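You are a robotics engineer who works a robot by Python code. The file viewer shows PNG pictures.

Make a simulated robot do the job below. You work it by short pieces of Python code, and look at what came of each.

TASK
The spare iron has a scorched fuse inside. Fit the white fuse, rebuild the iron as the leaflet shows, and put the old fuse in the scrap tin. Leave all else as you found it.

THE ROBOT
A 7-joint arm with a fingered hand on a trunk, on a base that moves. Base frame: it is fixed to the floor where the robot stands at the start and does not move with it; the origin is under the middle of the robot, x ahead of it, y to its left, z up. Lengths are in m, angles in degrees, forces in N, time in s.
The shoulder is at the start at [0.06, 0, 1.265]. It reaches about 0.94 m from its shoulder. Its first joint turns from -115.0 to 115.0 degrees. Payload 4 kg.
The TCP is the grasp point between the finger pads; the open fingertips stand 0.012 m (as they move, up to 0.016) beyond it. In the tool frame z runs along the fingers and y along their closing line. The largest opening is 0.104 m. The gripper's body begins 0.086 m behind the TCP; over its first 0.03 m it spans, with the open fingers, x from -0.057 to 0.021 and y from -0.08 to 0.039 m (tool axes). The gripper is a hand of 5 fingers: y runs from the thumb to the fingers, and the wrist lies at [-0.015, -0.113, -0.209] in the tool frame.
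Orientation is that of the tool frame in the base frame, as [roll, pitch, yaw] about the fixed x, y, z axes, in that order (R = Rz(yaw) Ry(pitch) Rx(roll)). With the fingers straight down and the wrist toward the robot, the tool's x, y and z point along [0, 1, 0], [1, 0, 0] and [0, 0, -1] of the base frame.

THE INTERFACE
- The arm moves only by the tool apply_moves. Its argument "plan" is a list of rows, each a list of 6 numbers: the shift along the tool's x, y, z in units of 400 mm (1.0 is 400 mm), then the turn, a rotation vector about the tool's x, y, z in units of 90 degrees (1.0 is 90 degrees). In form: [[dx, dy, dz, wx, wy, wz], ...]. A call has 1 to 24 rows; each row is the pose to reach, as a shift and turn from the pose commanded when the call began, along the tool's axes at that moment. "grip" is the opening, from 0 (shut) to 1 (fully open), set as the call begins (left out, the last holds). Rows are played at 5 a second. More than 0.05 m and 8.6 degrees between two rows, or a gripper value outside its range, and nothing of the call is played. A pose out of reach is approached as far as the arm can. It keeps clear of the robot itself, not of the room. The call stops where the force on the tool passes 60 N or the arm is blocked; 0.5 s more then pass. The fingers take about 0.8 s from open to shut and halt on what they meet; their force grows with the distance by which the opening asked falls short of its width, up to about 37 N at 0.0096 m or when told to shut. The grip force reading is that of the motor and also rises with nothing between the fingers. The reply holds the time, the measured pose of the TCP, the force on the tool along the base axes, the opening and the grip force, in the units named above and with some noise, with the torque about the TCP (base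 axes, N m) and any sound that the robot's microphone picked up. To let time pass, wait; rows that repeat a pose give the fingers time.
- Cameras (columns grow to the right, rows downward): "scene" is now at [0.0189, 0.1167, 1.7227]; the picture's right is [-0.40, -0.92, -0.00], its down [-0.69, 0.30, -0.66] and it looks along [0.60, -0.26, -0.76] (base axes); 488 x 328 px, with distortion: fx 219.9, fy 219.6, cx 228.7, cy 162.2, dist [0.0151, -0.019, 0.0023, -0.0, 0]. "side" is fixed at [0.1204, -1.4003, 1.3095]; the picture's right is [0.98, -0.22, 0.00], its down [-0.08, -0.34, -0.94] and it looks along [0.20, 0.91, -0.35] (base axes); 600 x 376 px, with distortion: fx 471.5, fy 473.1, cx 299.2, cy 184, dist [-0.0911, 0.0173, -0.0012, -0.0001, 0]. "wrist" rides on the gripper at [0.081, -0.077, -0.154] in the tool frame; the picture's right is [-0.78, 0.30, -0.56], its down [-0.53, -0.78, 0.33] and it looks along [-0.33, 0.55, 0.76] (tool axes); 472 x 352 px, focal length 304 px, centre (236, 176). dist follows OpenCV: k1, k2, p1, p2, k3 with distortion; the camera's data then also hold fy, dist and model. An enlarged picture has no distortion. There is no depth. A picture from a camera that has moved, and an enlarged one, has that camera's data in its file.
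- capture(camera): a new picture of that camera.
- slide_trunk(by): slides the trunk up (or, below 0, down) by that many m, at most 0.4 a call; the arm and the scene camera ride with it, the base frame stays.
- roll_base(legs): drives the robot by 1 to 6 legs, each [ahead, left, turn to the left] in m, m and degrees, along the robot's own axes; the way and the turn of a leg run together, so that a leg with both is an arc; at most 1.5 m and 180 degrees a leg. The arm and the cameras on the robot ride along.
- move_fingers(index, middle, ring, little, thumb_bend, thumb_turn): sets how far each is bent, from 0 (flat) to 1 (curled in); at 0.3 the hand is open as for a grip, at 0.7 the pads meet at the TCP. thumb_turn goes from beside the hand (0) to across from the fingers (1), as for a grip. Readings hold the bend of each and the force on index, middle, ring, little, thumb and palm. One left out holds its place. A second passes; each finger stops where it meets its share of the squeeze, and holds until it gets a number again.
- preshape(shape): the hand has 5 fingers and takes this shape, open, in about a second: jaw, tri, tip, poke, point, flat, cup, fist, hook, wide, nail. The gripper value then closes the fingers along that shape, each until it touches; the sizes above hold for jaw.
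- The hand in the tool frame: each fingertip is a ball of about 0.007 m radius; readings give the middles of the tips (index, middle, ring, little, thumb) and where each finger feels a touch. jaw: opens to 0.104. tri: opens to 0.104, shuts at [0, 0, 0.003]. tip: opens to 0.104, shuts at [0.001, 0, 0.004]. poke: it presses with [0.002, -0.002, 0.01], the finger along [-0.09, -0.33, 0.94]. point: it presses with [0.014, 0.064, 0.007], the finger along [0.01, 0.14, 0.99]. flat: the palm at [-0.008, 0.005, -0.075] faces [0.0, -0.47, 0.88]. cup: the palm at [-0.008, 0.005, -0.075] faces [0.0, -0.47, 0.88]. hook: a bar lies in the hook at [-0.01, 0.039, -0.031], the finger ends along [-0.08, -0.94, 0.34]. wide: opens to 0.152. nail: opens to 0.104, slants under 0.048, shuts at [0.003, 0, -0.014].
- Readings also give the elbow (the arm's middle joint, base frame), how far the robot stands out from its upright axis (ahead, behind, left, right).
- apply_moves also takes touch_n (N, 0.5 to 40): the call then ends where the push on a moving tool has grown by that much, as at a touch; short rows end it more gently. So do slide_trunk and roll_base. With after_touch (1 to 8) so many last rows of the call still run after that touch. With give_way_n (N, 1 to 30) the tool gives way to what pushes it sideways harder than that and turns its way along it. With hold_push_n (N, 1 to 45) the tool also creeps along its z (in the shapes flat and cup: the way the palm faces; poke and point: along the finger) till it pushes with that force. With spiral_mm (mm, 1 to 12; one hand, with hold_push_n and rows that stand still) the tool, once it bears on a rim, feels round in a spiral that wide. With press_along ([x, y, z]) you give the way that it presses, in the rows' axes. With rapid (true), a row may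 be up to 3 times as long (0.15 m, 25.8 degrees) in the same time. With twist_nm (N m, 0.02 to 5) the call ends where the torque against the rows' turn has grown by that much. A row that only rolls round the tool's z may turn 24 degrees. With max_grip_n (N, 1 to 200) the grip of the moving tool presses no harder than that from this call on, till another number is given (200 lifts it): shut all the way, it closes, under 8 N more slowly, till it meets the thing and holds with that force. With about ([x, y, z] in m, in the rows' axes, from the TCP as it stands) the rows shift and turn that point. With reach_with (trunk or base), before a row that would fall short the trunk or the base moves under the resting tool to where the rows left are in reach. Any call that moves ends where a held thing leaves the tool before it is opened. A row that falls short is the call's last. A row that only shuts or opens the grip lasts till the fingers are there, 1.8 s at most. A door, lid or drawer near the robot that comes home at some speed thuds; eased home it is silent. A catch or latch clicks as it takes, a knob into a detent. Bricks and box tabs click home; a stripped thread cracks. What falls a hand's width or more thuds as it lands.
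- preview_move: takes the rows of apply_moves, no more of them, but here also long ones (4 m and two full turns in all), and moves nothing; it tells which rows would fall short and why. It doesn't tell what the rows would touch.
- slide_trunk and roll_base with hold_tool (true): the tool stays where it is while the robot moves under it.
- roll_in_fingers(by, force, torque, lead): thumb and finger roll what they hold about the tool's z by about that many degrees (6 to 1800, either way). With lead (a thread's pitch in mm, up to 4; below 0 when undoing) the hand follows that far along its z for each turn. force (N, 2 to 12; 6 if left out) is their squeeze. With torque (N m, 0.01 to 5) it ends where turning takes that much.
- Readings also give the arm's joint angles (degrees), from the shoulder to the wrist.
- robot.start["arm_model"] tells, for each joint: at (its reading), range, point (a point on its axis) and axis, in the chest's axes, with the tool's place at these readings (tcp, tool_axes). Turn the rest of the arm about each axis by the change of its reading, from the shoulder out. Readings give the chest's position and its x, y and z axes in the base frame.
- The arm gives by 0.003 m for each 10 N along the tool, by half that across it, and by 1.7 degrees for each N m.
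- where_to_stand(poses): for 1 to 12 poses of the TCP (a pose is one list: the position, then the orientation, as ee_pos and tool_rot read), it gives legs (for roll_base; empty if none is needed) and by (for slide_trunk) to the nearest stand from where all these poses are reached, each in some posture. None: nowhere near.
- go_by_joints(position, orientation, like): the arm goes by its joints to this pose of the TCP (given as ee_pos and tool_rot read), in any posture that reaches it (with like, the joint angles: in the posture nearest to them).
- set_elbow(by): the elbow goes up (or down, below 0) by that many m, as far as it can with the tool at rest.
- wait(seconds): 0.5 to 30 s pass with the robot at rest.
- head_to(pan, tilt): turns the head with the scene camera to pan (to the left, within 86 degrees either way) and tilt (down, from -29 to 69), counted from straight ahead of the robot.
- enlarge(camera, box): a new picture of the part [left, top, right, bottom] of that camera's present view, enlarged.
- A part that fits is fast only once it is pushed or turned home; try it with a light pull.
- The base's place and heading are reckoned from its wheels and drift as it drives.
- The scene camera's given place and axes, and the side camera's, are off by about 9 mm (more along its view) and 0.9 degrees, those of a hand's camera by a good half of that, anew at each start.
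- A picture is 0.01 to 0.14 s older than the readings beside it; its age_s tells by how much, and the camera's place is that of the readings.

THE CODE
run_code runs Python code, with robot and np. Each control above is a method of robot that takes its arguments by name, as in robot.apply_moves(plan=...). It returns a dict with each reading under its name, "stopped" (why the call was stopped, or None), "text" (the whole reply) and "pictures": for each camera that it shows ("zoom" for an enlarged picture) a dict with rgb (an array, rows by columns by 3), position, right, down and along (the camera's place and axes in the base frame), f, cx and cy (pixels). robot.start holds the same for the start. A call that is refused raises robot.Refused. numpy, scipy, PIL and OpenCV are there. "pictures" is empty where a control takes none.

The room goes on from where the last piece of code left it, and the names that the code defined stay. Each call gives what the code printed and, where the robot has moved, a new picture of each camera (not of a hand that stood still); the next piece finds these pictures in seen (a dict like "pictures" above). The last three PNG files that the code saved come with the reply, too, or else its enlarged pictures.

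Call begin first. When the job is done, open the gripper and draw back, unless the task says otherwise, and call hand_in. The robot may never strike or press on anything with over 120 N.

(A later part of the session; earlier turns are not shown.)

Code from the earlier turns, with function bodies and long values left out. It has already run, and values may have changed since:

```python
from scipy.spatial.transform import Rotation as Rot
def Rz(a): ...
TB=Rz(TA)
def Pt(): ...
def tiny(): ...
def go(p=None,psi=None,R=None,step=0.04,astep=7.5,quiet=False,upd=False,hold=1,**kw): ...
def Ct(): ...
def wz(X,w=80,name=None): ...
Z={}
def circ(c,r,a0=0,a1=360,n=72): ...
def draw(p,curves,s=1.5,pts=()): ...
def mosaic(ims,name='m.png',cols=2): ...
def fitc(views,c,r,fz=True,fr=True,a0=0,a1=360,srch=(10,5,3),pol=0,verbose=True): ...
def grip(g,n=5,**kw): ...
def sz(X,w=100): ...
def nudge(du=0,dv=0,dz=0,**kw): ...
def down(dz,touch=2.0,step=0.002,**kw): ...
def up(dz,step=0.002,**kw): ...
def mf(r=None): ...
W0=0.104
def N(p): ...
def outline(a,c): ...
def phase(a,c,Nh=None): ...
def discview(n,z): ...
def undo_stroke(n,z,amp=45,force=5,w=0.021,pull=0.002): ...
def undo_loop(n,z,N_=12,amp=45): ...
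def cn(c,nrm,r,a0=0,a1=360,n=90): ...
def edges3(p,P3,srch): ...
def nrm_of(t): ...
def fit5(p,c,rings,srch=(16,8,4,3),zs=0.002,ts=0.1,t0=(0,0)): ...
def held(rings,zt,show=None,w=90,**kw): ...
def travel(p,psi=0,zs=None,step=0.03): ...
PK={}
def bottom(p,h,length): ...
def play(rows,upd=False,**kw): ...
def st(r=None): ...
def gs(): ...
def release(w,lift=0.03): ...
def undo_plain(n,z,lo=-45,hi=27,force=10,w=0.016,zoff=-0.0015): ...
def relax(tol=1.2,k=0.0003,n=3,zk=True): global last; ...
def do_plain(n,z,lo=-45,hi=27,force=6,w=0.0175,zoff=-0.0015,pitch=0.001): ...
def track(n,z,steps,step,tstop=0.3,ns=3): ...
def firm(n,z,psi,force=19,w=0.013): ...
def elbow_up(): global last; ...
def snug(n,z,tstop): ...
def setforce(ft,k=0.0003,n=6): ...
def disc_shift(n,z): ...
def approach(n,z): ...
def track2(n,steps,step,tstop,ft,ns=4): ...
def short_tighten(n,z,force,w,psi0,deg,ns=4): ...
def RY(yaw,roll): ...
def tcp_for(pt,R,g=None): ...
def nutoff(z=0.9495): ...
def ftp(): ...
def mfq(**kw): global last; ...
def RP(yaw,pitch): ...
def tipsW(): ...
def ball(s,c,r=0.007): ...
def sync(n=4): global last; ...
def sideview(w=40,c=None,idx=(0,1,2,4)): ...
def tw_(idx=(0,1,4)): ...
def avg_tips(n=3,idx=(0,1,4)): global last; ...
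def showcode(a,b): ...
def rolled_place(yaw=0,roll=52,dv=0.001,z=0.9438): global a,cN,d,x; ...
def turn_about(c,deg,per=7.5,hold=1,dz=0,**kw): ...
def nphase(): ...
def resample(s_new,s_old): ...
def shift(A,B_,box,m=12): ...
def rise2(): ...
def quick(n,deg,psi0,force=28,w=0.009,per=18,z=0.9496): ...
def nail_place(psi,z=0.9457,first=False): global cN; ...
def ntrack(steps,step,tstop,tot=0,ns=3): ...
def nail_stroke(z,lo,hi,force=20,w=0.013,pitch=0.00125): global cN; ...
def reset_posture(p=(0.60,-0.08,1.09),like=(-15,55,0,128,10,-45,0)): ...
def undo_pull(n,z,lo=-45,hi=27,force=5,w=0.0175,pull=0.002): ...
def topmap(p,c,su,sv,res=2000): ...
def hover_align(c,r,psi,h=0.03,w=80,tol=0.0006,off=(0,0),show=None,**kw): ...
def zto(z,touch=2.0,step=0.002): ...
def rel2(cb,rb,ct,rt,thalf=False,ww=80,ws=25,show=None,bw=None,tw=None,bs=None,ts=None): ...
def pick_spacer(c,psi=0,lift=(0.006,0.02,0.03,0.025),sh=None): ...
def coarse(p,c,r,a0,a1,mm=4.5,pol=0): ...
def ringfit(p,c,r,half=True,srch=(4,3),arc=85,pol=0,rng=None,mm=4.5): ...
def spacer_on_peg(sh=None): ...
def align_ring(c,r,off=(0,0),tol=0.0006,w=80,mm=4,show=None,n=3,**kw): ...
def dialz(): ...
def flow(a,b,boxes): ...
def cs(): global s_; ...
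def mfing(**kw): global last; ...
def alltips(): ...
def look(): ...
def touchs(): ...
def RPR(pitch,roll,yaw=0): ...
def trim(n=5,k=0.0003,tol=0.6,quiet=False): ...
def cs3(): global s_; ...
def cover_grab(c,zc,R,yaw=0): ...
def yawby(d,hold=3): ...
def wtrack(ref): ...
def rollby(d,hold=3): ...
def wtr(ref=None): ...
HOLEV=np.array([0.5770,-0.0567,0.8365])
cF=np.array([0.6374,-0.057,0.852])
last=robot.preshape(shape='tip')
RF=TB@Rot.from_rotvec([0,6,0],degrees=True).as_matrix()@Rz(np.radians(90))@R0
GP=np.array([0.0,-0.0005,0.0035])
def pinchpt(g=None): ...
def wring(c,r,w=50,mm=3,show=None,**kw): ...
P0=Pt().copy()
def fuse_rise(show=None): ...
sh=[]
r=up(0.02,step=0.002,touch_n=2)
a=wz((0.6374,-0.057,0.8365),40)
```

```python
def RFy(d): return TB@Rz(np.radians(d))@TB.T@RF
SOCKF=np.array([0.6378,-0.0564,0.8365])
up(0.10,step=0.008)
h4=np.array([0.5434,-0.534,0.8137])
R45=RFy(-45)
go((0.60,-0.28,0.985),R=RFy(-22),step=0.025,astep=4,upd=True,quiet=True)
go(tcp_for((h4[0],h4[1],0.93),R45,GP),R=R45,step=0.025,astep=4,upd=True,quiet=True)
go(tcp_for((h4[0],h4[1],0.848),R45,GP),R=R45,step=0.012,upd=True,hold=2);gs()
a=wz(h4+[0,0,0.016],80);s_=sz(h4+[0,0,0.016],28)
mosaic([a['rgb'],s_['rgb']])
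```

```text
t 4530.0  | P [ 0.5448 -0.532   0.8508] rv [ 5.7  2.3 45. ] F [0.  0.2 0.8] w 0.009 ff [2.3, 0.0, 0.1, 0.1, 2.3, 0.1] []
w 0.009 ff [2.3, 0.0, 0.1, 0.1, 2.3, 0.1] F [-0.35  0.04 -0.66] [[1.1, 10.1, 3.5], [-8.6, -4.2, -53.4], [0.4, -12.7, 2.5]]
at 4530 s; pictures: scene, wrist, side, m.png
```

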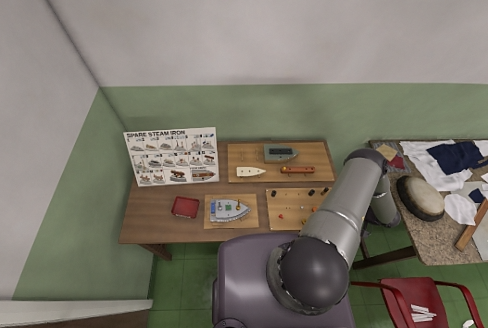

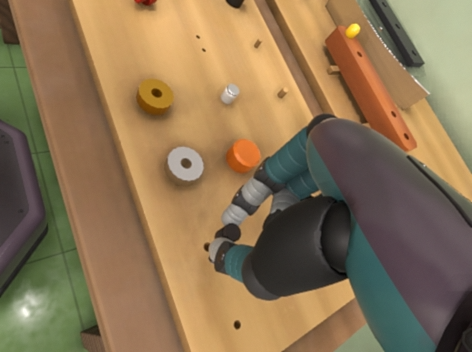

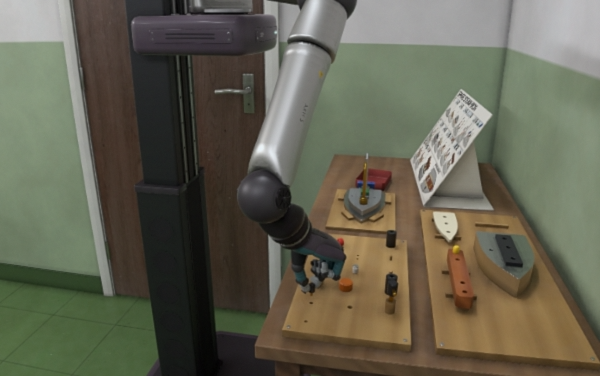

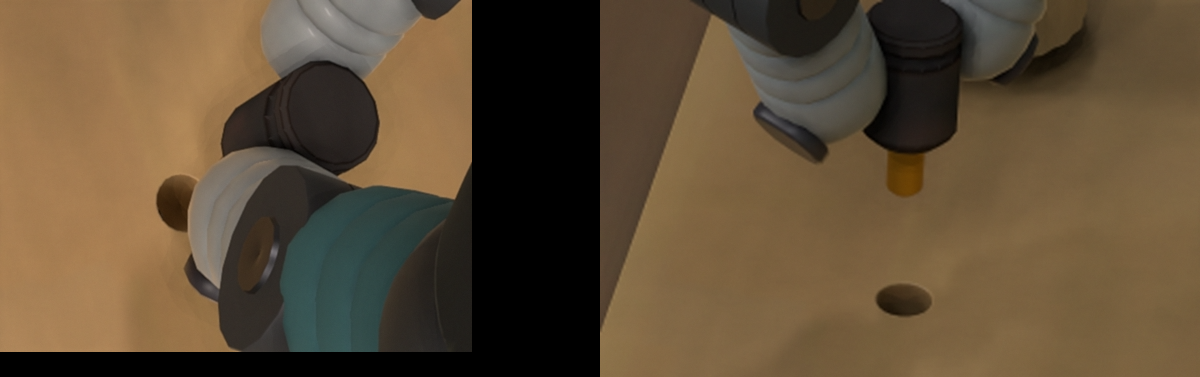

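```python
def fuse_rel(hole,rh,show=None,ztop=0.0052,hrng=(-110,60),pol=0):
    gp=pinchpt();top=gp+[0,0,ztop];bot=top-[0,0,0.0145];tip=top-[0,0,0.0228]
    a=wz((bot+hole)/2+[0,0,0.004],75)
    xt,e,c1=ringfit(a,top,0.0059,rng=(-200,30),mm=2.5)
    xb,_,c2=ringfit(a,xt-[0,0,0.0145],0.0058,rng=(-85,10),mm=2)
    xh,eh,c3=ringfit(a,hole,rh,rng=hrng,mm=3)
    s=sz((tip+hole)/2,22)
    xs,es,c4=ringfit(s,tip,0.0023,half=True,mm=2.5)
    xhs,_,c5=ringfit(s,hole,rh,half=False,mm=3)
    lt=xt[:2]@e;lb=xb[:2]@e;ltip=lb+(lb-lt)*0.55
    d=np.linalg.solve(np.array([e,es]),np.array([xh[:2]@e-ltip,(xhs-xs)[:2]@es]))
    print('fuse_rel mm',(d*1000).round(2),'wrist lat top/bot',round((xh[:2]@e-lt)*1000,2),round((xh[:2]@e-lb)*1000,2),'raw bot',((xh-xb)[:2]*1000).round(1),'side raw',((xhs-xs)[:2]*1000).round(1))
    if show is not None: show+= [draw(a,[c1,c2,c3],1.0),draw(s,[c4,c5],1.0)]
    return d
sh=[];d=fuse_rel(h4,0.00355,sh);mosaic(sh)
```

```text
fuse_rel mm [ 0.21 -0.81] wrist lat top/bot 1.08 0.92 raw bot [-0.  -0.9] side raw [ 0.2 -0.5]
at 4530 s; pictures: m.png
```

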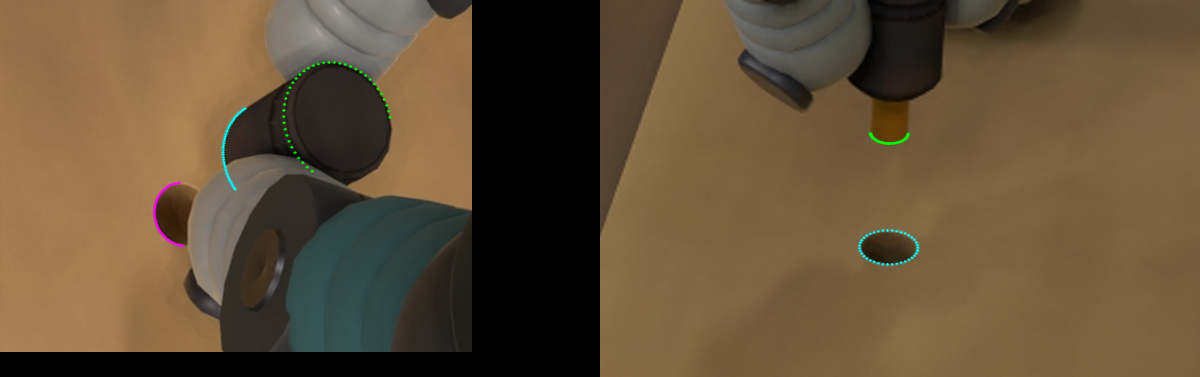

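```python
nudge(d[0],d[1],-0.011,step=0.003,hold=2)
sh=[sz(h4+[0,0,0.008],22)['rgb']]
r=down(0.0135,touch=1.5,step=0.001);print(pinchpt())
sh.append(sz(h4+[0,0,0.008],22)['rgb']);mosaic(sh)
```

```text
t 4534.9 stopped in row 16: the force on th | P [ 0.5444 -0.5337  0.827 ] rv [ 5.6  2.2 45. ] F [0.  0.4 1.2] w 0.0093 ff [2.6, 0.1, 0.0, 0.0, 2.5, 0.0] []
[ 0.5438 -0.5338  0.8235]
at 4535 s; pictures: scene, wrist, side, m.png
```

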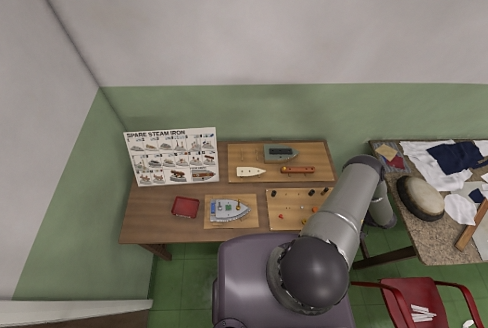

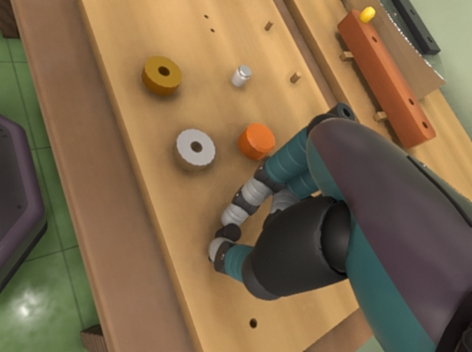

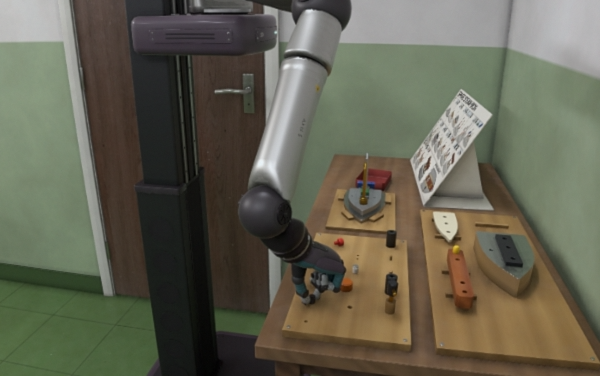

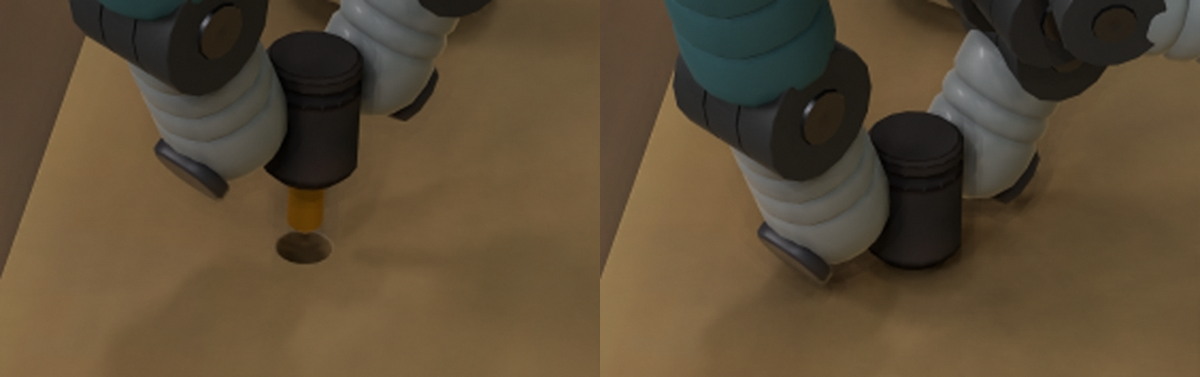

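```python
release(0.024,0.05)
cW=np.array([0.6139,-0.4113,0.8292])
go(tcp_for((cW[0],cW[1],0.875),R45,GP),R=R45,step=0.02,upd=True,quiet=True)
go(tcp_for((cW[0],cW[1],0.842),R45,GP),R=R45,step=0.008,upd=True)
sh=[]
x,d=wring(cW,0.0059,show=sh,mm=4);print(x,d)
nudge(d[0]*0.9,d[1]*0.9+0.0005,0)
r=zto(0.8283,step=0.002)
x,d=wring(cW,0.0059,show=sh,mm=3);print(x,d)
sh.append(sz(cW,24)['rgb']);mosaic(sh)
```

```text
t 4544.6  | P [ 0.6151 -0.41    0.8452] rv [ 5.6  2.2 45. ] F [-0.2 -1.3  1.2] w 0.0226 ff [0.0, 0.1, 0.0, 0.1, 0.0, 0.0] []
[ 0.6137 -0.4141  0.8292] [-0.0011 -0.004  -0.0126]
t 4547.8  | P [ 0.6134 -0.4151  0.8284] rv [ 5.6  2.3 44.9] F [-0.1 -0.4  0.6] w 0.0226 ff [0.0, 0.0, 0.1, 0.0, 0.1, 0.1] []
[ 0.6144 -0.4141  0.8292] [0.0012 0.0005 0.0041]
at 4548 s; pictures: scene, wrist, side, m.png
```

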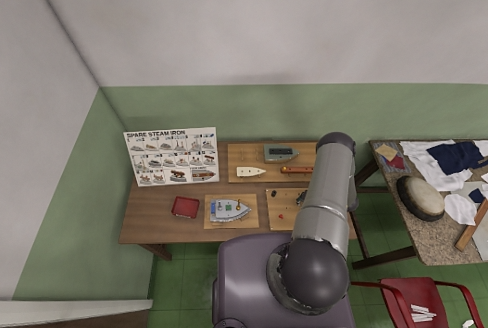

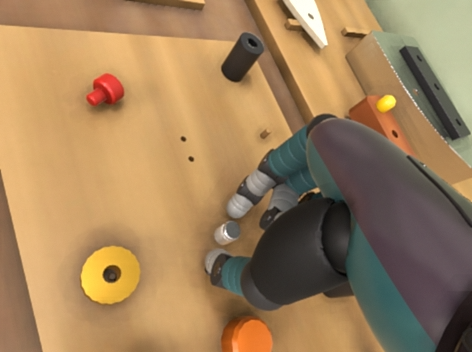

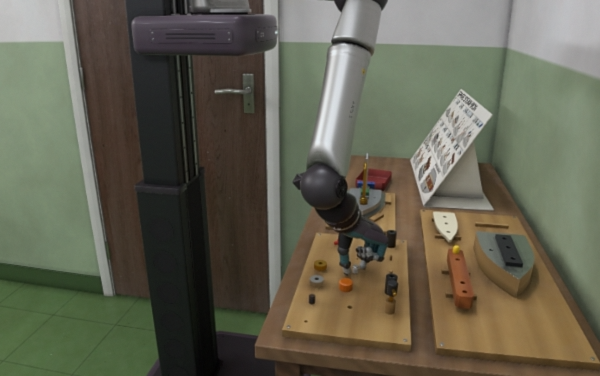

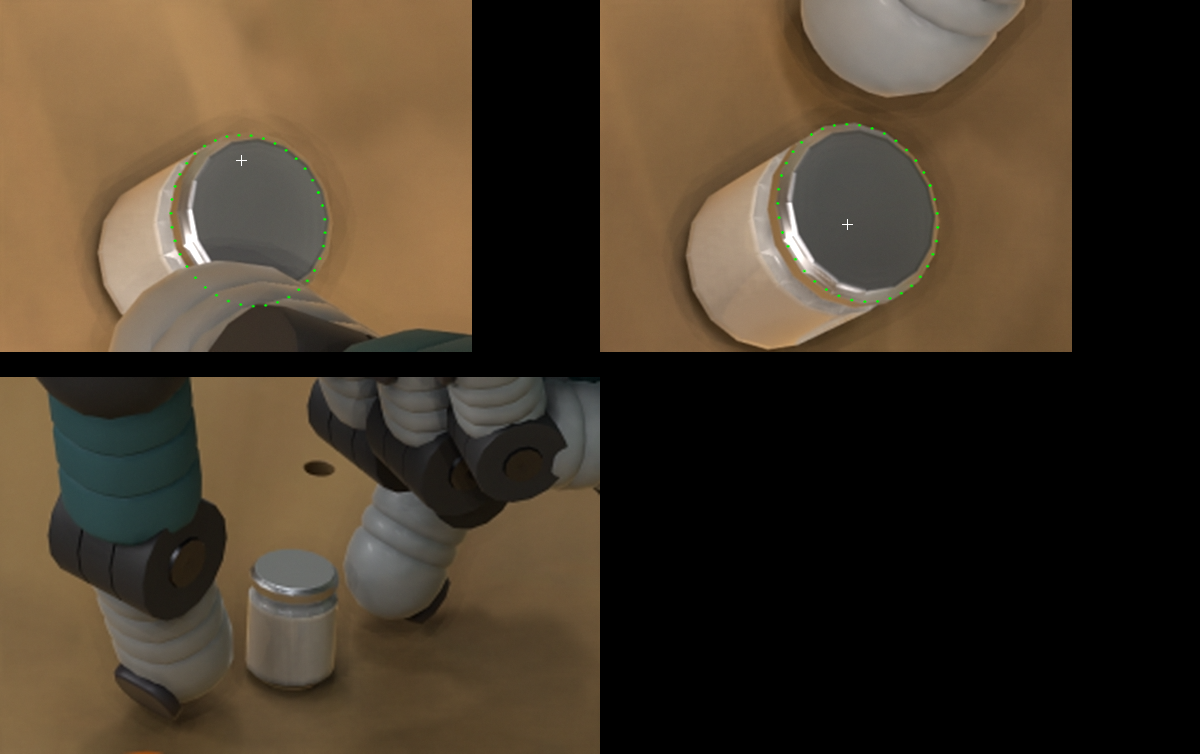

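```python
nudge(0.001,0.0003,-0.0007,hold=2)
sh=[];x,d=wring(cW,0.0059,mm=3);print(x,d)
grip(0.015/W0,n=4,max_grip_n=4);grip(0.0078/W0,n=6);gs();print(touchs())
x,d=wring(cW,0.0059,mm=2,show=sh);print(x,d)
r=up(0.004,step=0.0007,touch_n=2.5);print(mf(),last.get('heard'))
if not r['stopped']: r=up(0.016,step=0.002,touch_n=2.5);print(mf())
gs();print(touchs())
sh.append(wz(pinchpt(),55)['rgb']);sh.append(sz(pinchpt()-[0,0,0.01],24)['rgb']);mosaic(sh)
```

```text
[ 0.6143 -0.4142  0.8292] [-0.0001 -0.0002  0.0054]
w 0.0104 ff [3.2, 0.0, 0.1, 0.1, 3.4, 0.0] F [0.26 0.2  0.21] [[0.5, 10.5, 4.0], [-7.4, -3.5, -54.5], [0.3, -12.6, 3.2]]
['touch: [[0.0014, 0.0048, 0.0038], -, -, -, [0.0004, -0.0069, 0.0028]]']
[ 0.6141 -0.4135  0.8292] [-0.0003  0.0005  0.0054]
[ 0.05 -0.05  0.25] None
[-0.02 -0.04 -0.27]
w 0.011 ff [3.5, 0.0, 0.0, 0.1, 3.6, 0.0] F [-0.02 -0.04 -0.27] [[1.3, 10.8, 4.7], [-8.4, -3.0, -54.9], [1.0, -11.7, 1.7]]
['touch: [[0.0007, 0.0055, 0.004], -, -, -, [0.0007, -0.0058, 0.0031]]']
at 4556 s; pictures: scene, wrist, side, m.png
```

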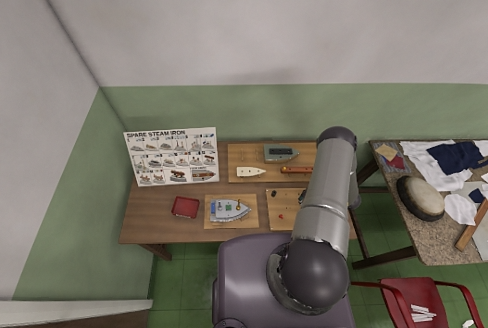

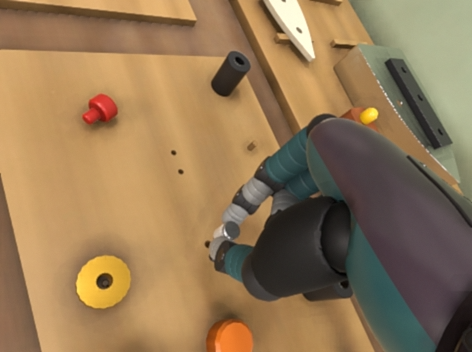

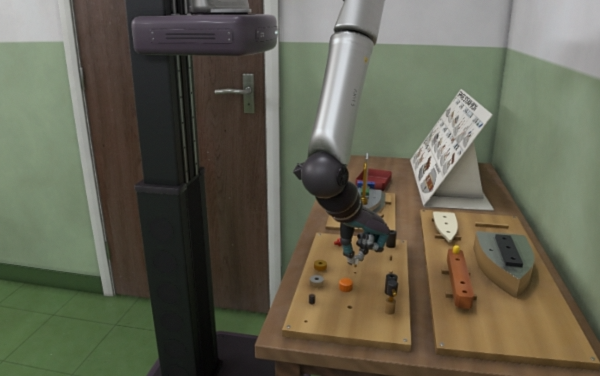

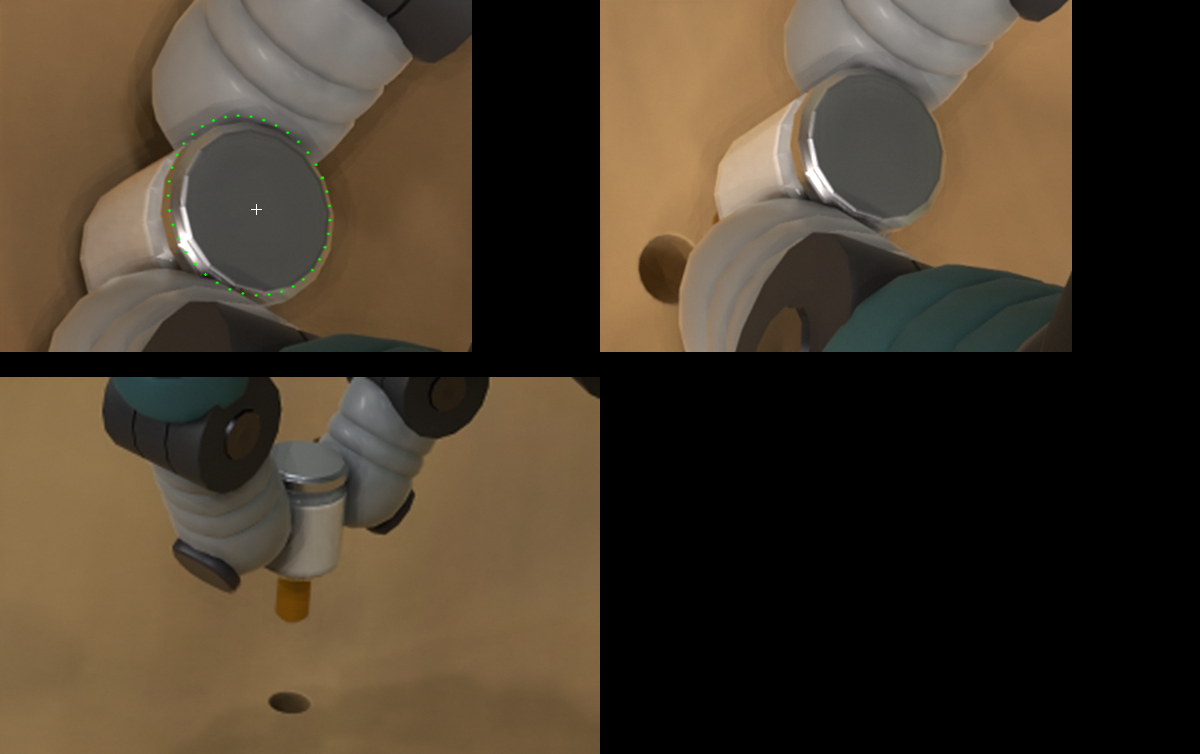

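```python
def fuse_tilt(show=None,ztop=0.0052):
    gp=pinchpt();top=gp+[0,0,ztop]
    a=wz(gp-[0,0,0.003],50)
    xt,e,c1=ringfit(a,top,0.0051,half=False,mm=2.5)
    xb,_,c2=ringfit(a,xt-[0,0,0.0145],0.0058,rng=(-88,5),mm=2)
    s=sz(gp-[0,0,0.008],18)
    xs,es,c4=ringfit(s,top-[0,0,0.0228],0.0023,half=True,mm=2.5)
    xts,_,c5=ringfit(s,top,0.0051,rng=(-20,170),mm=2.5)
    t=np.linalg.solve(np.array([e,es]),np.array([(xt-xb)[:2]@e/0.0145,(xts-xs)[:2]@es/0.0228]))
    print('tilt of top toward (u,v) deg',np.degrees(t).round(1),'raw w',((xt-xb)[:2]*1000).round(2),'raw s',((xts-xs)[:2]*1000).round(2))
    if show is not None: show+= [draw(a,[c1,c2],1.3),draw(s,[c4,c5],1.3)]
    return t
sh=[];t=fuse_tilt(sh);mosaic(sh)
```

```text
tilt of top toward (u,v) deg [1.9 2. ] raw w [0.57 0.51] raw s [0.74 1.3 ]
at 4556 s; pictures: m.png
```

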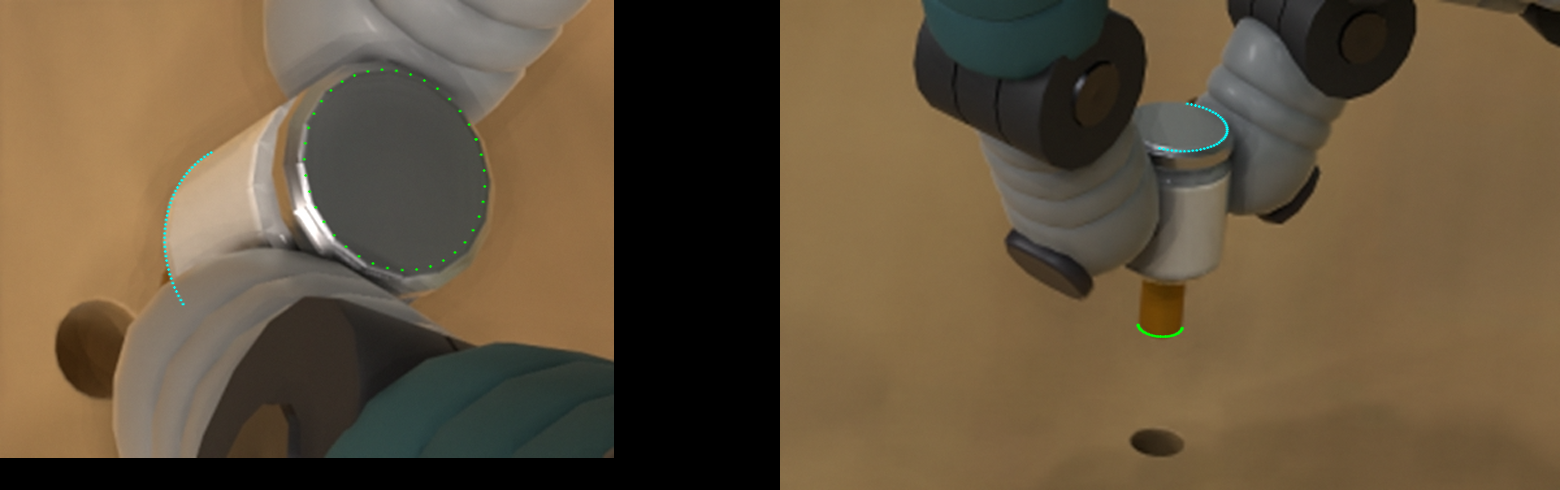

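```python
RF2=TB@Rot.from_rotvec([2.3,0,0],degrees=True).as_matrix()@TB.T@RF
up(0.14,step=0.012)
go((0.63,-0.22,0.99),R=RFy(-20),step=0.025,astep=4,upd=True,quiet=True)
go((0.638,-0.0565,0.99),R=RF2,step=0.025,astep=4,upd=True,quiet=True)
go(tcp_for((0.6378,-0.0564,0.925),RF2,GP),R=RF2,step=0.012,upd=True,quiet=True)
r=zto(0.89,step=0.003)
r=zto(0.877,step=0.002)
gs()
def fuse_rel(hole,rh,show=None,ztop=0.0052,hrng=(-110,60),rt=0.0051):
    gp=pinchpt();top=gp+[0,0,ztop];bot=top-[0,0,0.0145];tip=top-[0,0,0.0228]
    a=wz((bot+hole)/2+[0,0,0.005],75)
    xt,e,c1=ringfit(a,top,rt,half=False,mm=2.5)
    xb,_,c2=ringfit(a,xt-[0,0,0.0145],0.0058,rng=(-88,5),mm=2)
    xh,eh,c3=ringfit(a,hole,rh,rng=hrng,mm=3)
    s=sz((tip+hole)/2,22)
    xs,es,c4=ringfit(s,tip,0.0023,half=True,mm=2.5)
    xhs,_,c5=ringfit(s,hole,rh,half=False,mm=3)
    lt=xt[:2]@e;lb=xb[:2]@e;ltip=lb+(lb-lt)*0.55
    d=np.linalg.solve(np.array([e,es]),np.array([xh[:2]@e-ltip,(xhs-xs)[:2]@es]))
    print('fuse_rel mm',(d*1000).round(2),'wrist lat top/bot',round((xh[:2]@e-lt)*1000,2),round((xh[:2]@e-lb)*1000,2),'raw top',((xh-xt)[:2]*1000).round(1),'raw bot',((xh-xb)[:2]*1000).round(1),'side raw',((xhs-xs)[:2]*1000).round(1))
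    if show is not None: show+= [draw(a,[c1,c2,c3],1.3),draw(s,[c4,c5],1.3)]
    return d
sh=[];d=fuse_rel(SOCKF,0.0029,sh,hrng=(-150,110));mosaic(sh)
```

```text
t 4569.2  | P [ 0.6369 -0.057   0.8891] rv [ 6.4  2.9 90.1] F [ 0.2 -0.1 -0.4] w 0.009 ff [3.0, 0.0, 0.0, 0.0, 3.1, 0.0] []
t 4571.2  | P [ 0.6382 -0.0548  0.8787] rv [ 6.4  2.9 90.1] F [-0.6  0.1  0.2] w 0.009 ff [3.1, 0.0, 0.0, 0.0, 3.0, 0.0] []
w 0.009 ff [3.1, 0.0, 0.0, 0.0, 3.0, 0.0] F [-0.06  0.12  0.25] [[1.3, 10.9, 4.2], [-8.4, -3.0, -54.9], [0.2, -11.5, 2.2]]
fuse_rel mm [ 0.36 -2.07] wrist lat top/bot 1.3 1.43 raw top [ 1.  -0.9] raw bot [ 1.2 -0.8] side raw [0.3 2.8]
at 4571 s; pictures: scene, wrist, side, m.png
```

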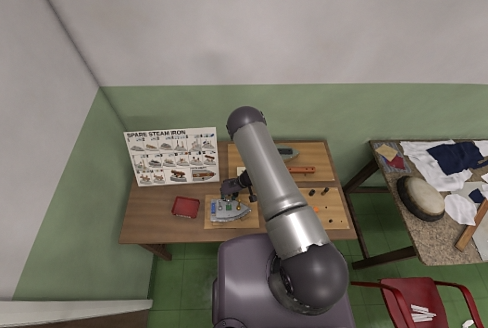

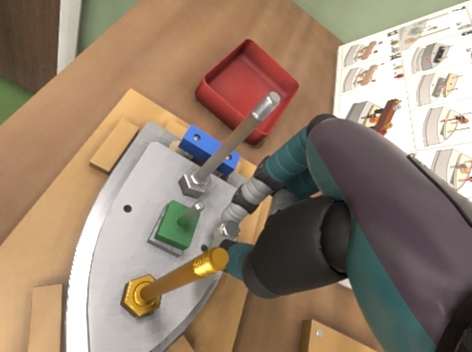

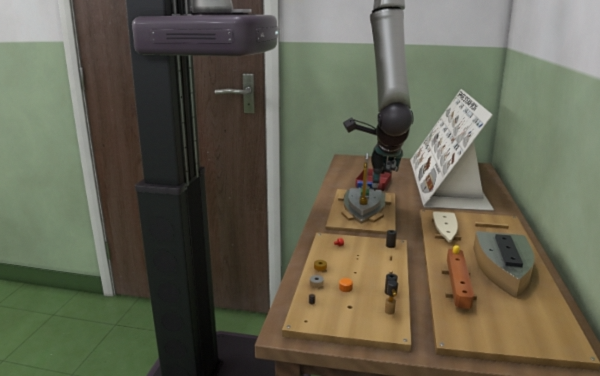

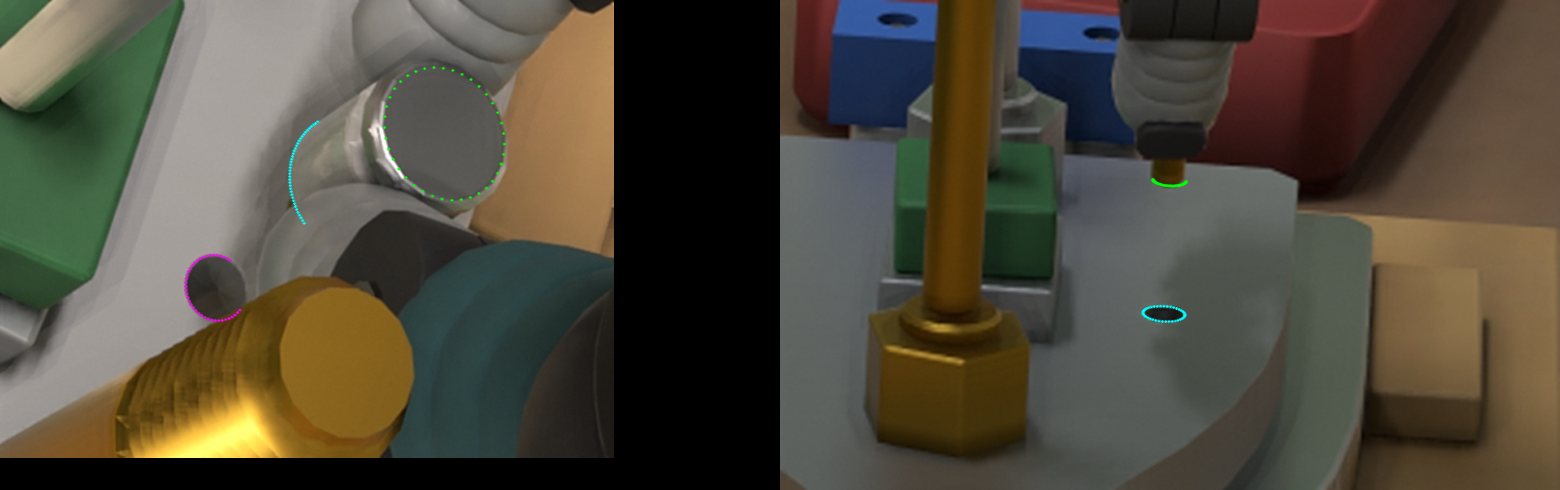

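```python
def holepos():
    b=wz(HOLEV,40);h,_,cu=ringfit(b,HOLEV,0.0029,half=False,mm=3);return h
a=wz(SOCKF,40);xs_,_,_=ringfit(a,SOCKF,0.0029,rng=(-150,110),mm=3);OFS=xs_-holepos();print(OFS)
def fuse_rel2(show=None,ztop=0.0052):
    gp=pinchpt();top=gp+[0,0,ztop];tip=top-[0,0,0.0228]
    a=wz(gp-[0,0,0.005],55)
    xt,e,c1=ringfit(a,top,0.0051,half=False,mm=2.5)
    xb,_,c2=ringfit(a,xt-[0,0,0.0145],0.0058,rng=(-88,5),mm=2)
    xh=holepos()+OFS
    s=sz((tip+SOCKF)/2,18)
    xs,es,c4=ringfit(s,tip,0.0023,half=True,mm=2.5)
    xhs,_,c5=ringfit(s,SOCKF,0.0029,half=False,mm=3)
    lt=xt[:2]@e;lb=xb[:2]@e;ltip=lb+(lb-lt)*0.3
    d=np.linalg.solve(np.array([e,es]),np.array([xh[:2]@e-ltip,(xhs-xs)[:2]@es]))
    print('fuse_rel2 mm',(d*1000).round(2),'raw top',((xh-xt)[:2]*1000).round(1),'raw bot',((xh-xb)[:2]*1000).round(1),'side raw',((xhs-xs)[:2]*1000).round(1))
    if show is not None: show+= [draw(a,[c1,c2,circ(xh,0.0029)],1.2),draw(s,[c4,c5],1.2)]
    return d
nudge(d[0],d[1],-0.016,step=0.002,hold=3);print(pinchpt())
sh=[];d=fuse_rel2(sh);mosaic(sh)
```

```text
[ 0.0604 -0.0001 -0.    ]
[ 0.6387 -0.0583  0.8576]
fuse_rel2 mm [-0.17 -0.69] raw top [ 0.3 -0.3] raw bot [0.4 0.1] side raw [-0.2  0. ]
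at 4574 s; pictures: scene, wrist, side, m.png
```

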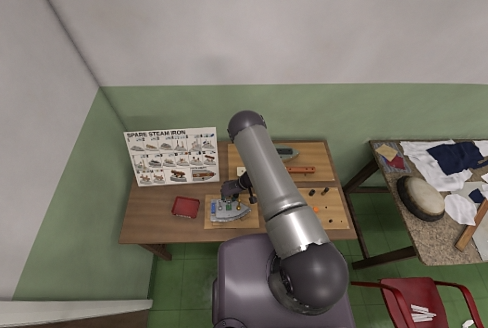

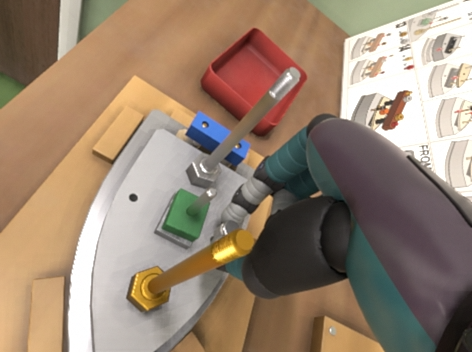

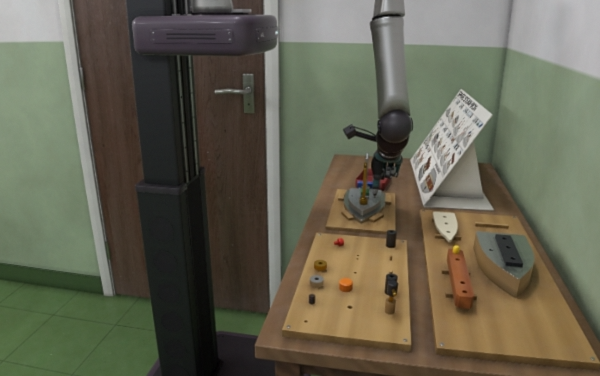

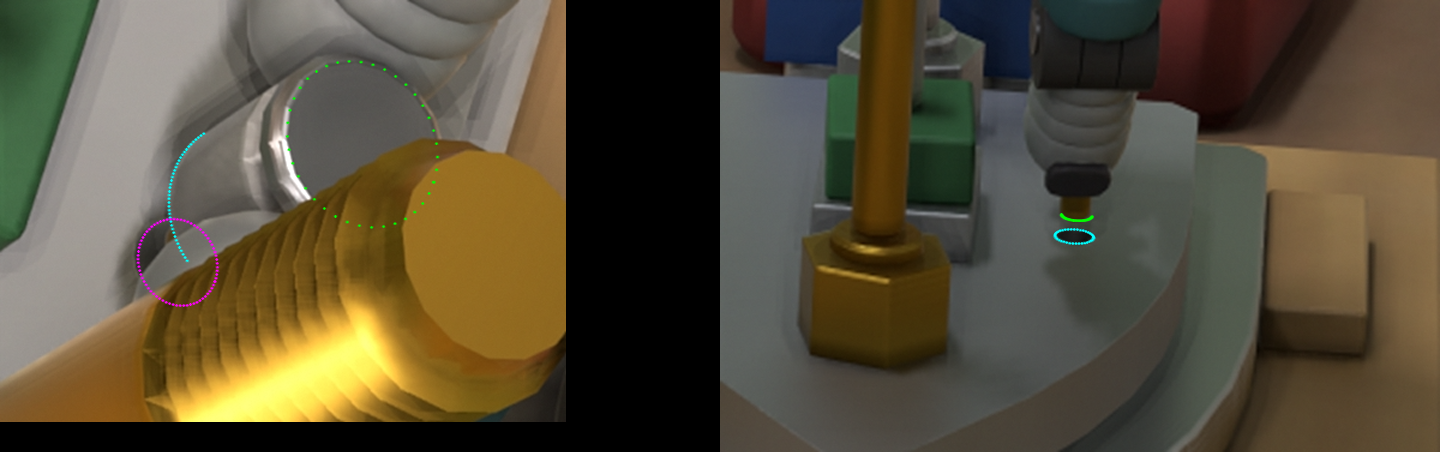

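```python
nudge(-0.0001,-0.0004,0,hold=2)
r=down(0.009,touch=1.5,step=0.0006);print(pinchpt(),r.get('heard'))
s=sz(SOCKF+[0,0,0.004],16);a=wz(pinchpt()-[0,0,0.005],55)
mosaic([s['rgb'],a['rgb']])
```

```text
t 4577.0 stopped in row 10: the force on th | P [ 0.6383 -0.0585  0.857 ] rv [ 6.4  2.9 90.1] F [-0.5  1.2 -1.1] w 0.009 ff [3.8, 0.2, 0.0, 0.1, 3.3, 0.0] []
[ 0.6379 -0.0588  0.8535] None
at 4577 s; pictures: scene, wrist, side, m.png
```

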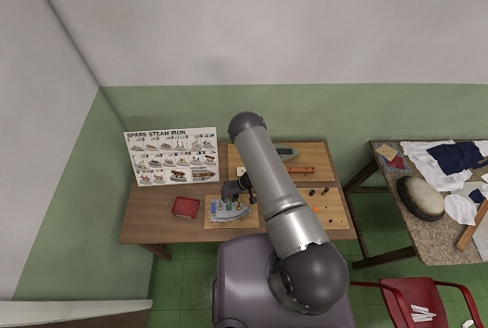

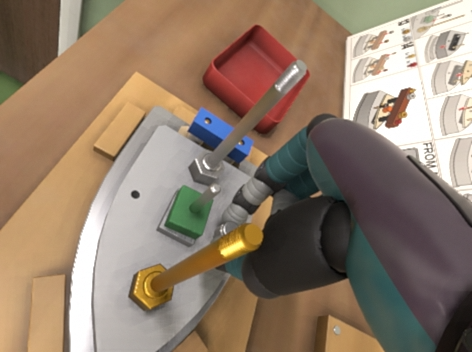

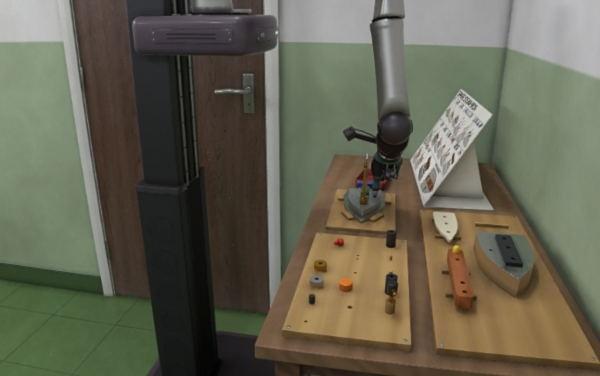

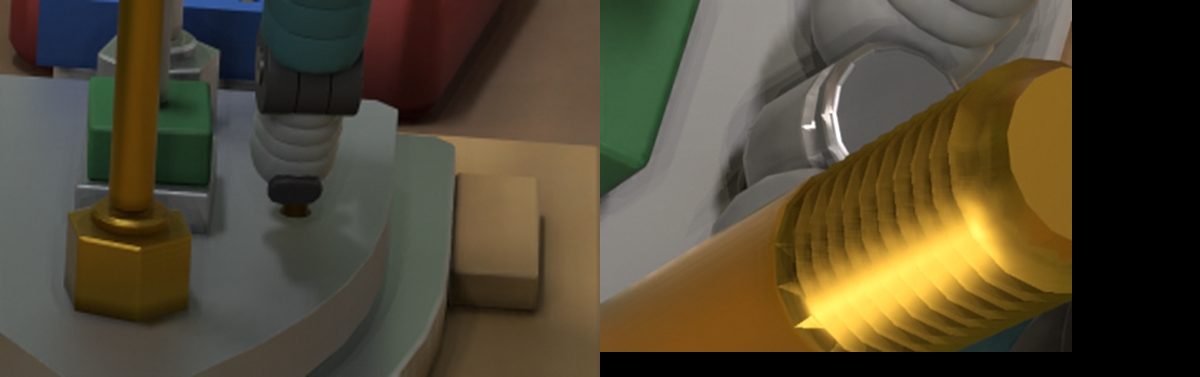

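```python
sync(3);print(mf(),last['finger forces'])
grip(0.004/W0,n=6,max_grip_n=7);gs()
P0=Pt().copy();sh=[]
s0=sz(SOCKF+[0,0,0.004],16)
for k in range(4):
    nudge(0,0,-0.001,hold=3);s=sz(SOCKF+[0,0,0.004],16)
    print((Pt()-P0).round(4),mf(),last['finger forces'],last.get('heard'),shift(s0['rgb'],s['rgb'],(262,165,330,204),m=30)[:2])
    if mf()[2]>5: break
a=wz(pinchpt()-[0,0,0.005],55)
mosaic([s['rgb'],a['rgb']])
```

```text
[ 0.2   0.47 -0.15] [3.6, 0.0, 0.1, 0.0, 2.8, 0.0]
w 0.007 ff [6.6, 0.1, 0.1, 0.1, 5.7, 0.0] F [-0.05  0.75  0.25] [[1.3, 10.9, 4.2], [-8.3, -1.0, -57.6], [-0.5, -11.5, 3.8]]
[ 0.0003  0.     -0.0009] [-0.51  0.75  1.99] [7.0, 0.0, 0.1, 0.0, 6.0, 0.0] None (np.float64(1.23), np.float64(4.1))
[ 0.0009  0.0001 -0.0023] [-0.55  0.31  3.4 ] [6.7, 0.0, 0.0, 0.0, 6.7, 0.0] None (np.float64(0.94), np.float64(5.2))
[ 0.0009 -0.0001 -0.0027] [-0.27  0.13  3.89] [6.9, 0.0, 0.1, 0.0, 6.7, 0.1] None (np.float64(0.5), np.float64(7.0))
[ 0.0001 -0.0001 -0.0018] [-0.14  0.36  5.11] [7.2, 0.0, 0.0, 0.1, 6.7, 0.0] None (np.float64(-0.56), np.float64(12.51))
at 4584 s; pictures: scene, wrist, side, m.png
```

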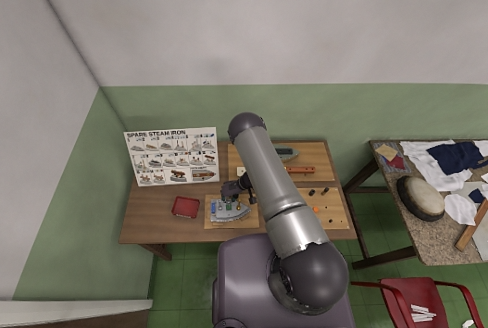

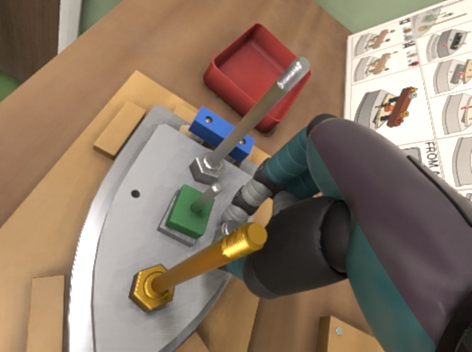

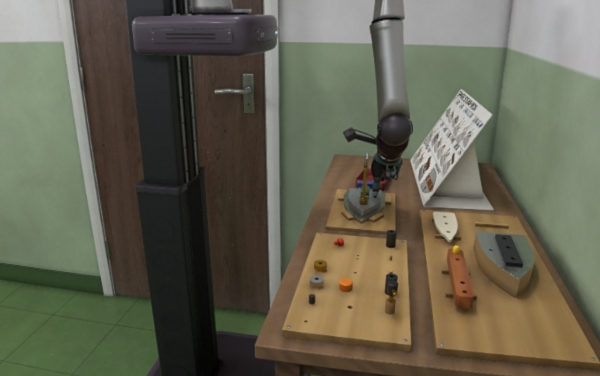

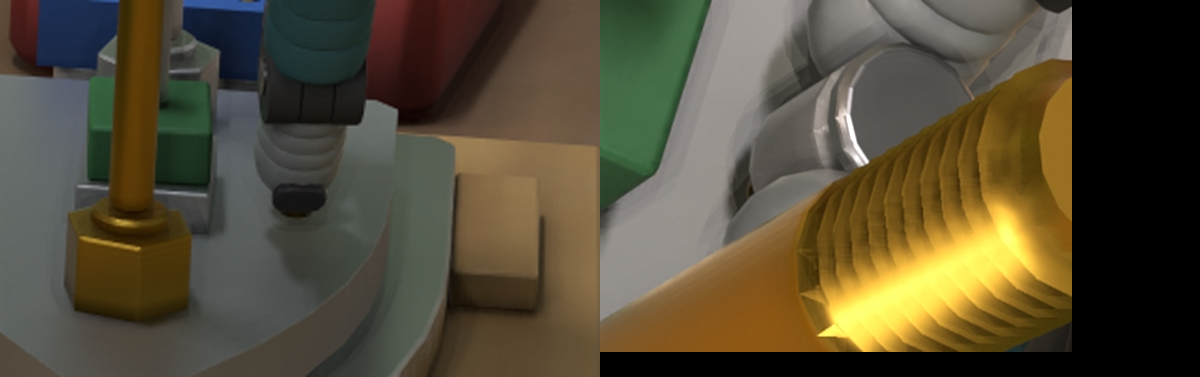

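```python
def wf_h(show=None,rng=(-170,20)):
    gp=pinchpt();top=gp+[0,0,0.006]
    a=wz(top,45);x,e,cu=ringfit(a,top,0.0051,rng=rng,mm=3)
    h=holepos()+OFS
    c=x-a['position'];k=c[:2]/c[2]     # d(xy)/dz along the ray
    dd=(h-x)[:2];dz=dd@k/(k@k)
    if show is not None: show.append(draw(a,[cu],1.0))
    return 'top above plate %.1f lat %.2f'%((x[2]+dz-0.8365)*1000,dd@np.array([-k[1],k[0]])/np.linalg.norm(k)*1000)
sh=[];print(wf_h(sh))
for k in range(4):
    nudge(0,0,-0.001,hold=3)
    print((Pt()-P0).round(4),mf(),last['finger forces'],last.get('heard'),wf_h())
    if mf()[2]>8: break
print(wf_h(sh));sh.append(sz(SOCKF+[0,0,0.004],16)['rgb']);mosaic(sh,cols=3)
```

```text
top above plate 21.5 lat 0.11
[ 0.     -0.0001 -0.0018] [-0.78  0.21  4.69] [7.0, 0.1, 0.0, 0.0, 6.7, 0.0] None top above plate 21.3 lat 0.19
[-0.      0.0005 -0.0031] [-0.08  0.45  6.23] [7.5, 0.1, 0.1, 0.0, 7.0, 0.1] None top above plate 20.6 lat 0.37
[ 0.0006  0.0006 -0.0042] [-0.22 -0.1   7.37] [7.6, 0.1, 0.1, 0.1, 7.3, 0.1] None top above plate 20.1 lat 0.22
[ 0.0014  0.0001 -0.0063] [-0.53  0.78  6.12] [7.4, 0.0, 0.0, 0.1, 6.8, 0.0] None top above plate 16.9 lat -0.28
top above plate 16.9 lat -0.28
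at 4587 s; pictures: scene, wrist, side, m.png
```

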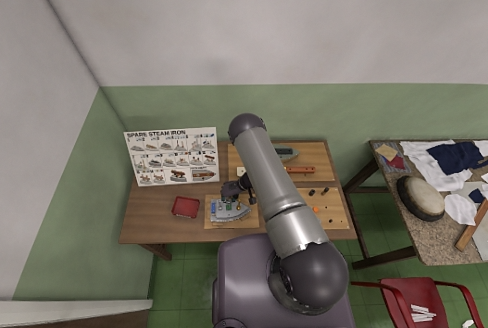

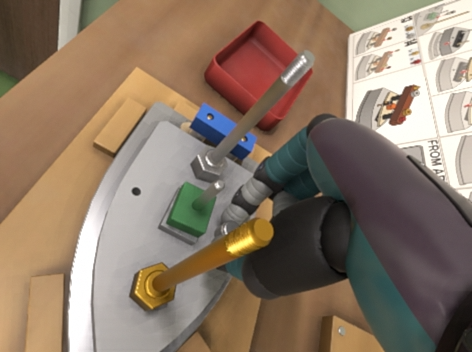

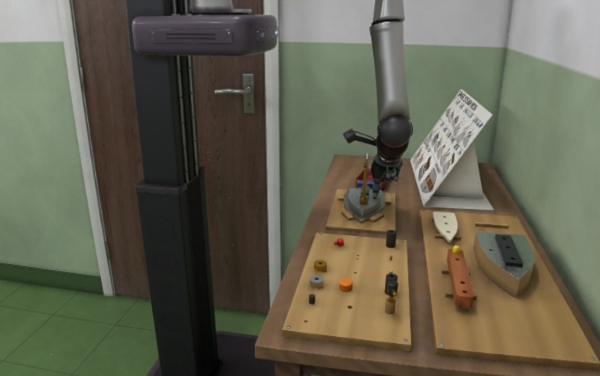

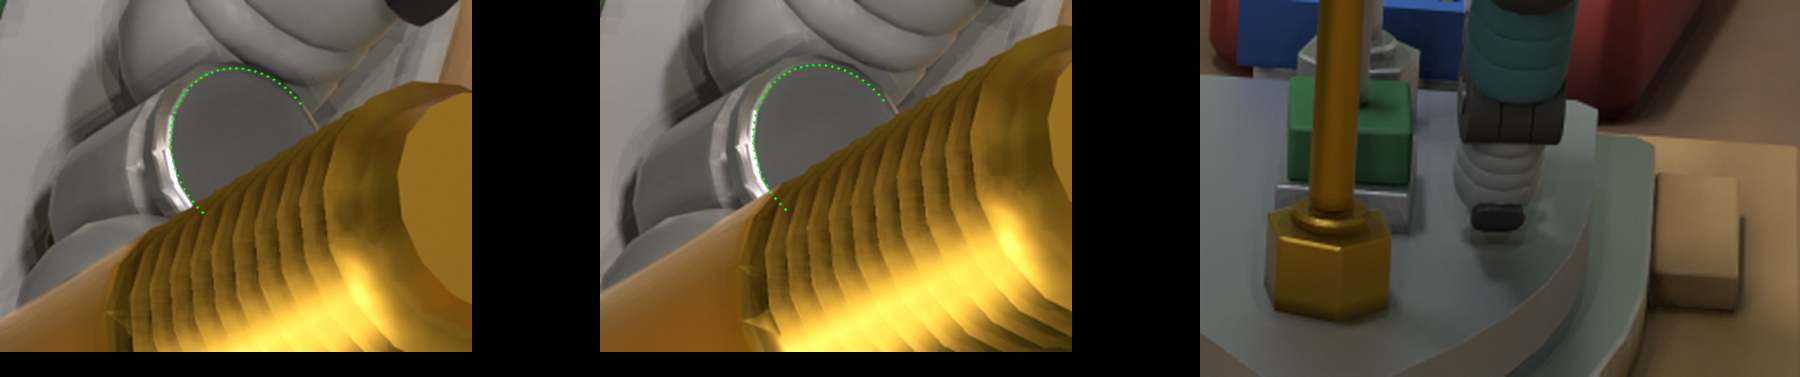

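```python
for k in range(4):
    nudge(0,0,-0.0008,hold=3)
    print((Pt()-P0).round(4),mf(),last['finger forces'],last.get('heard'),wf_h())
    if mf()[2]>9 or last.get('heard'): break
print(touchs());tiny()
```

```text
[-0.      0.0005 -0.0068] [-0.2  -0.43  5.8 ] [7.6, 0.1, 0.1, 0.0, 7.0, 0.1] None top above plate 17.0 lat -0.93
HEARD snap
[ 0.0022 -0.0006 -0.0064] [-0.69  0.36  6.15] [7.6, 0.1, 0.0, 0.1, 7.0, 0.0] snap top above plate 16.9 lat -1.24
['touch: [[0.0016, 0.0058, 0.0037], -, -, -, [0.001, -0.0066, 0.0024]]']
at 4589 s; pictures: scene, wrist, side, t.png
```

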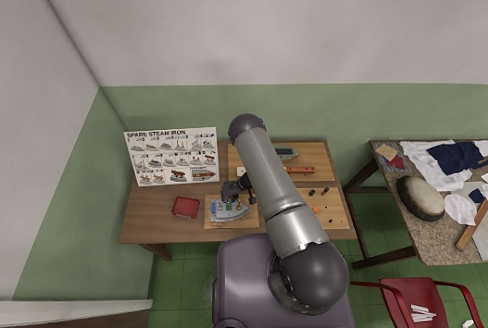

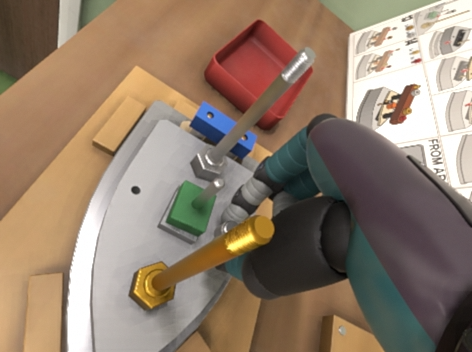

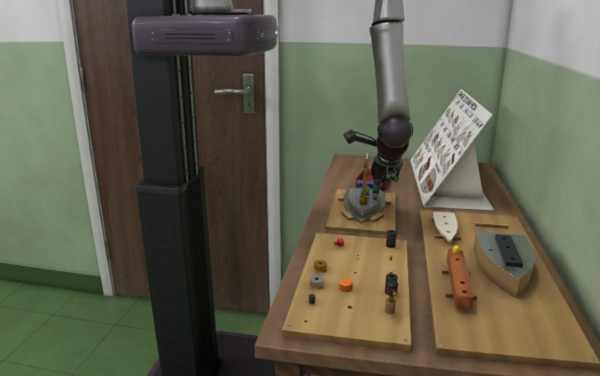

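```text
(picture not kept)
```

```python
nudge(0,0,0.002,hold=2);print(mf())
grip(0.022/W0,n=6);print(mf(),last.get('heard'))
up(0.025,step=0.003,touch_n=3);up(0.03,step=0.006)
s1=sz((0.622,-0.058,0.845),22)
mosaic([Z['in_s1']['rgb'],s1['rgb'],wz(cF,70)['rgb']])
print(shift(Z['in_s1']['rgb'],s1['rgb'],(150,215,290,350)),shift(Z['in_s1']['rgb'],s1['rgb'],(250,100,305,220)))
```

```text
[-0.12  0.66  3.78]
[-0.09  0.2   0.67] None
(np.float64(0.4), np.float64(-0.3), 0.95) (np.float64(1.61), np.float64(-1.03), 0.88)
at 4596 s; pictures: scene, wrist, side, m.png
```

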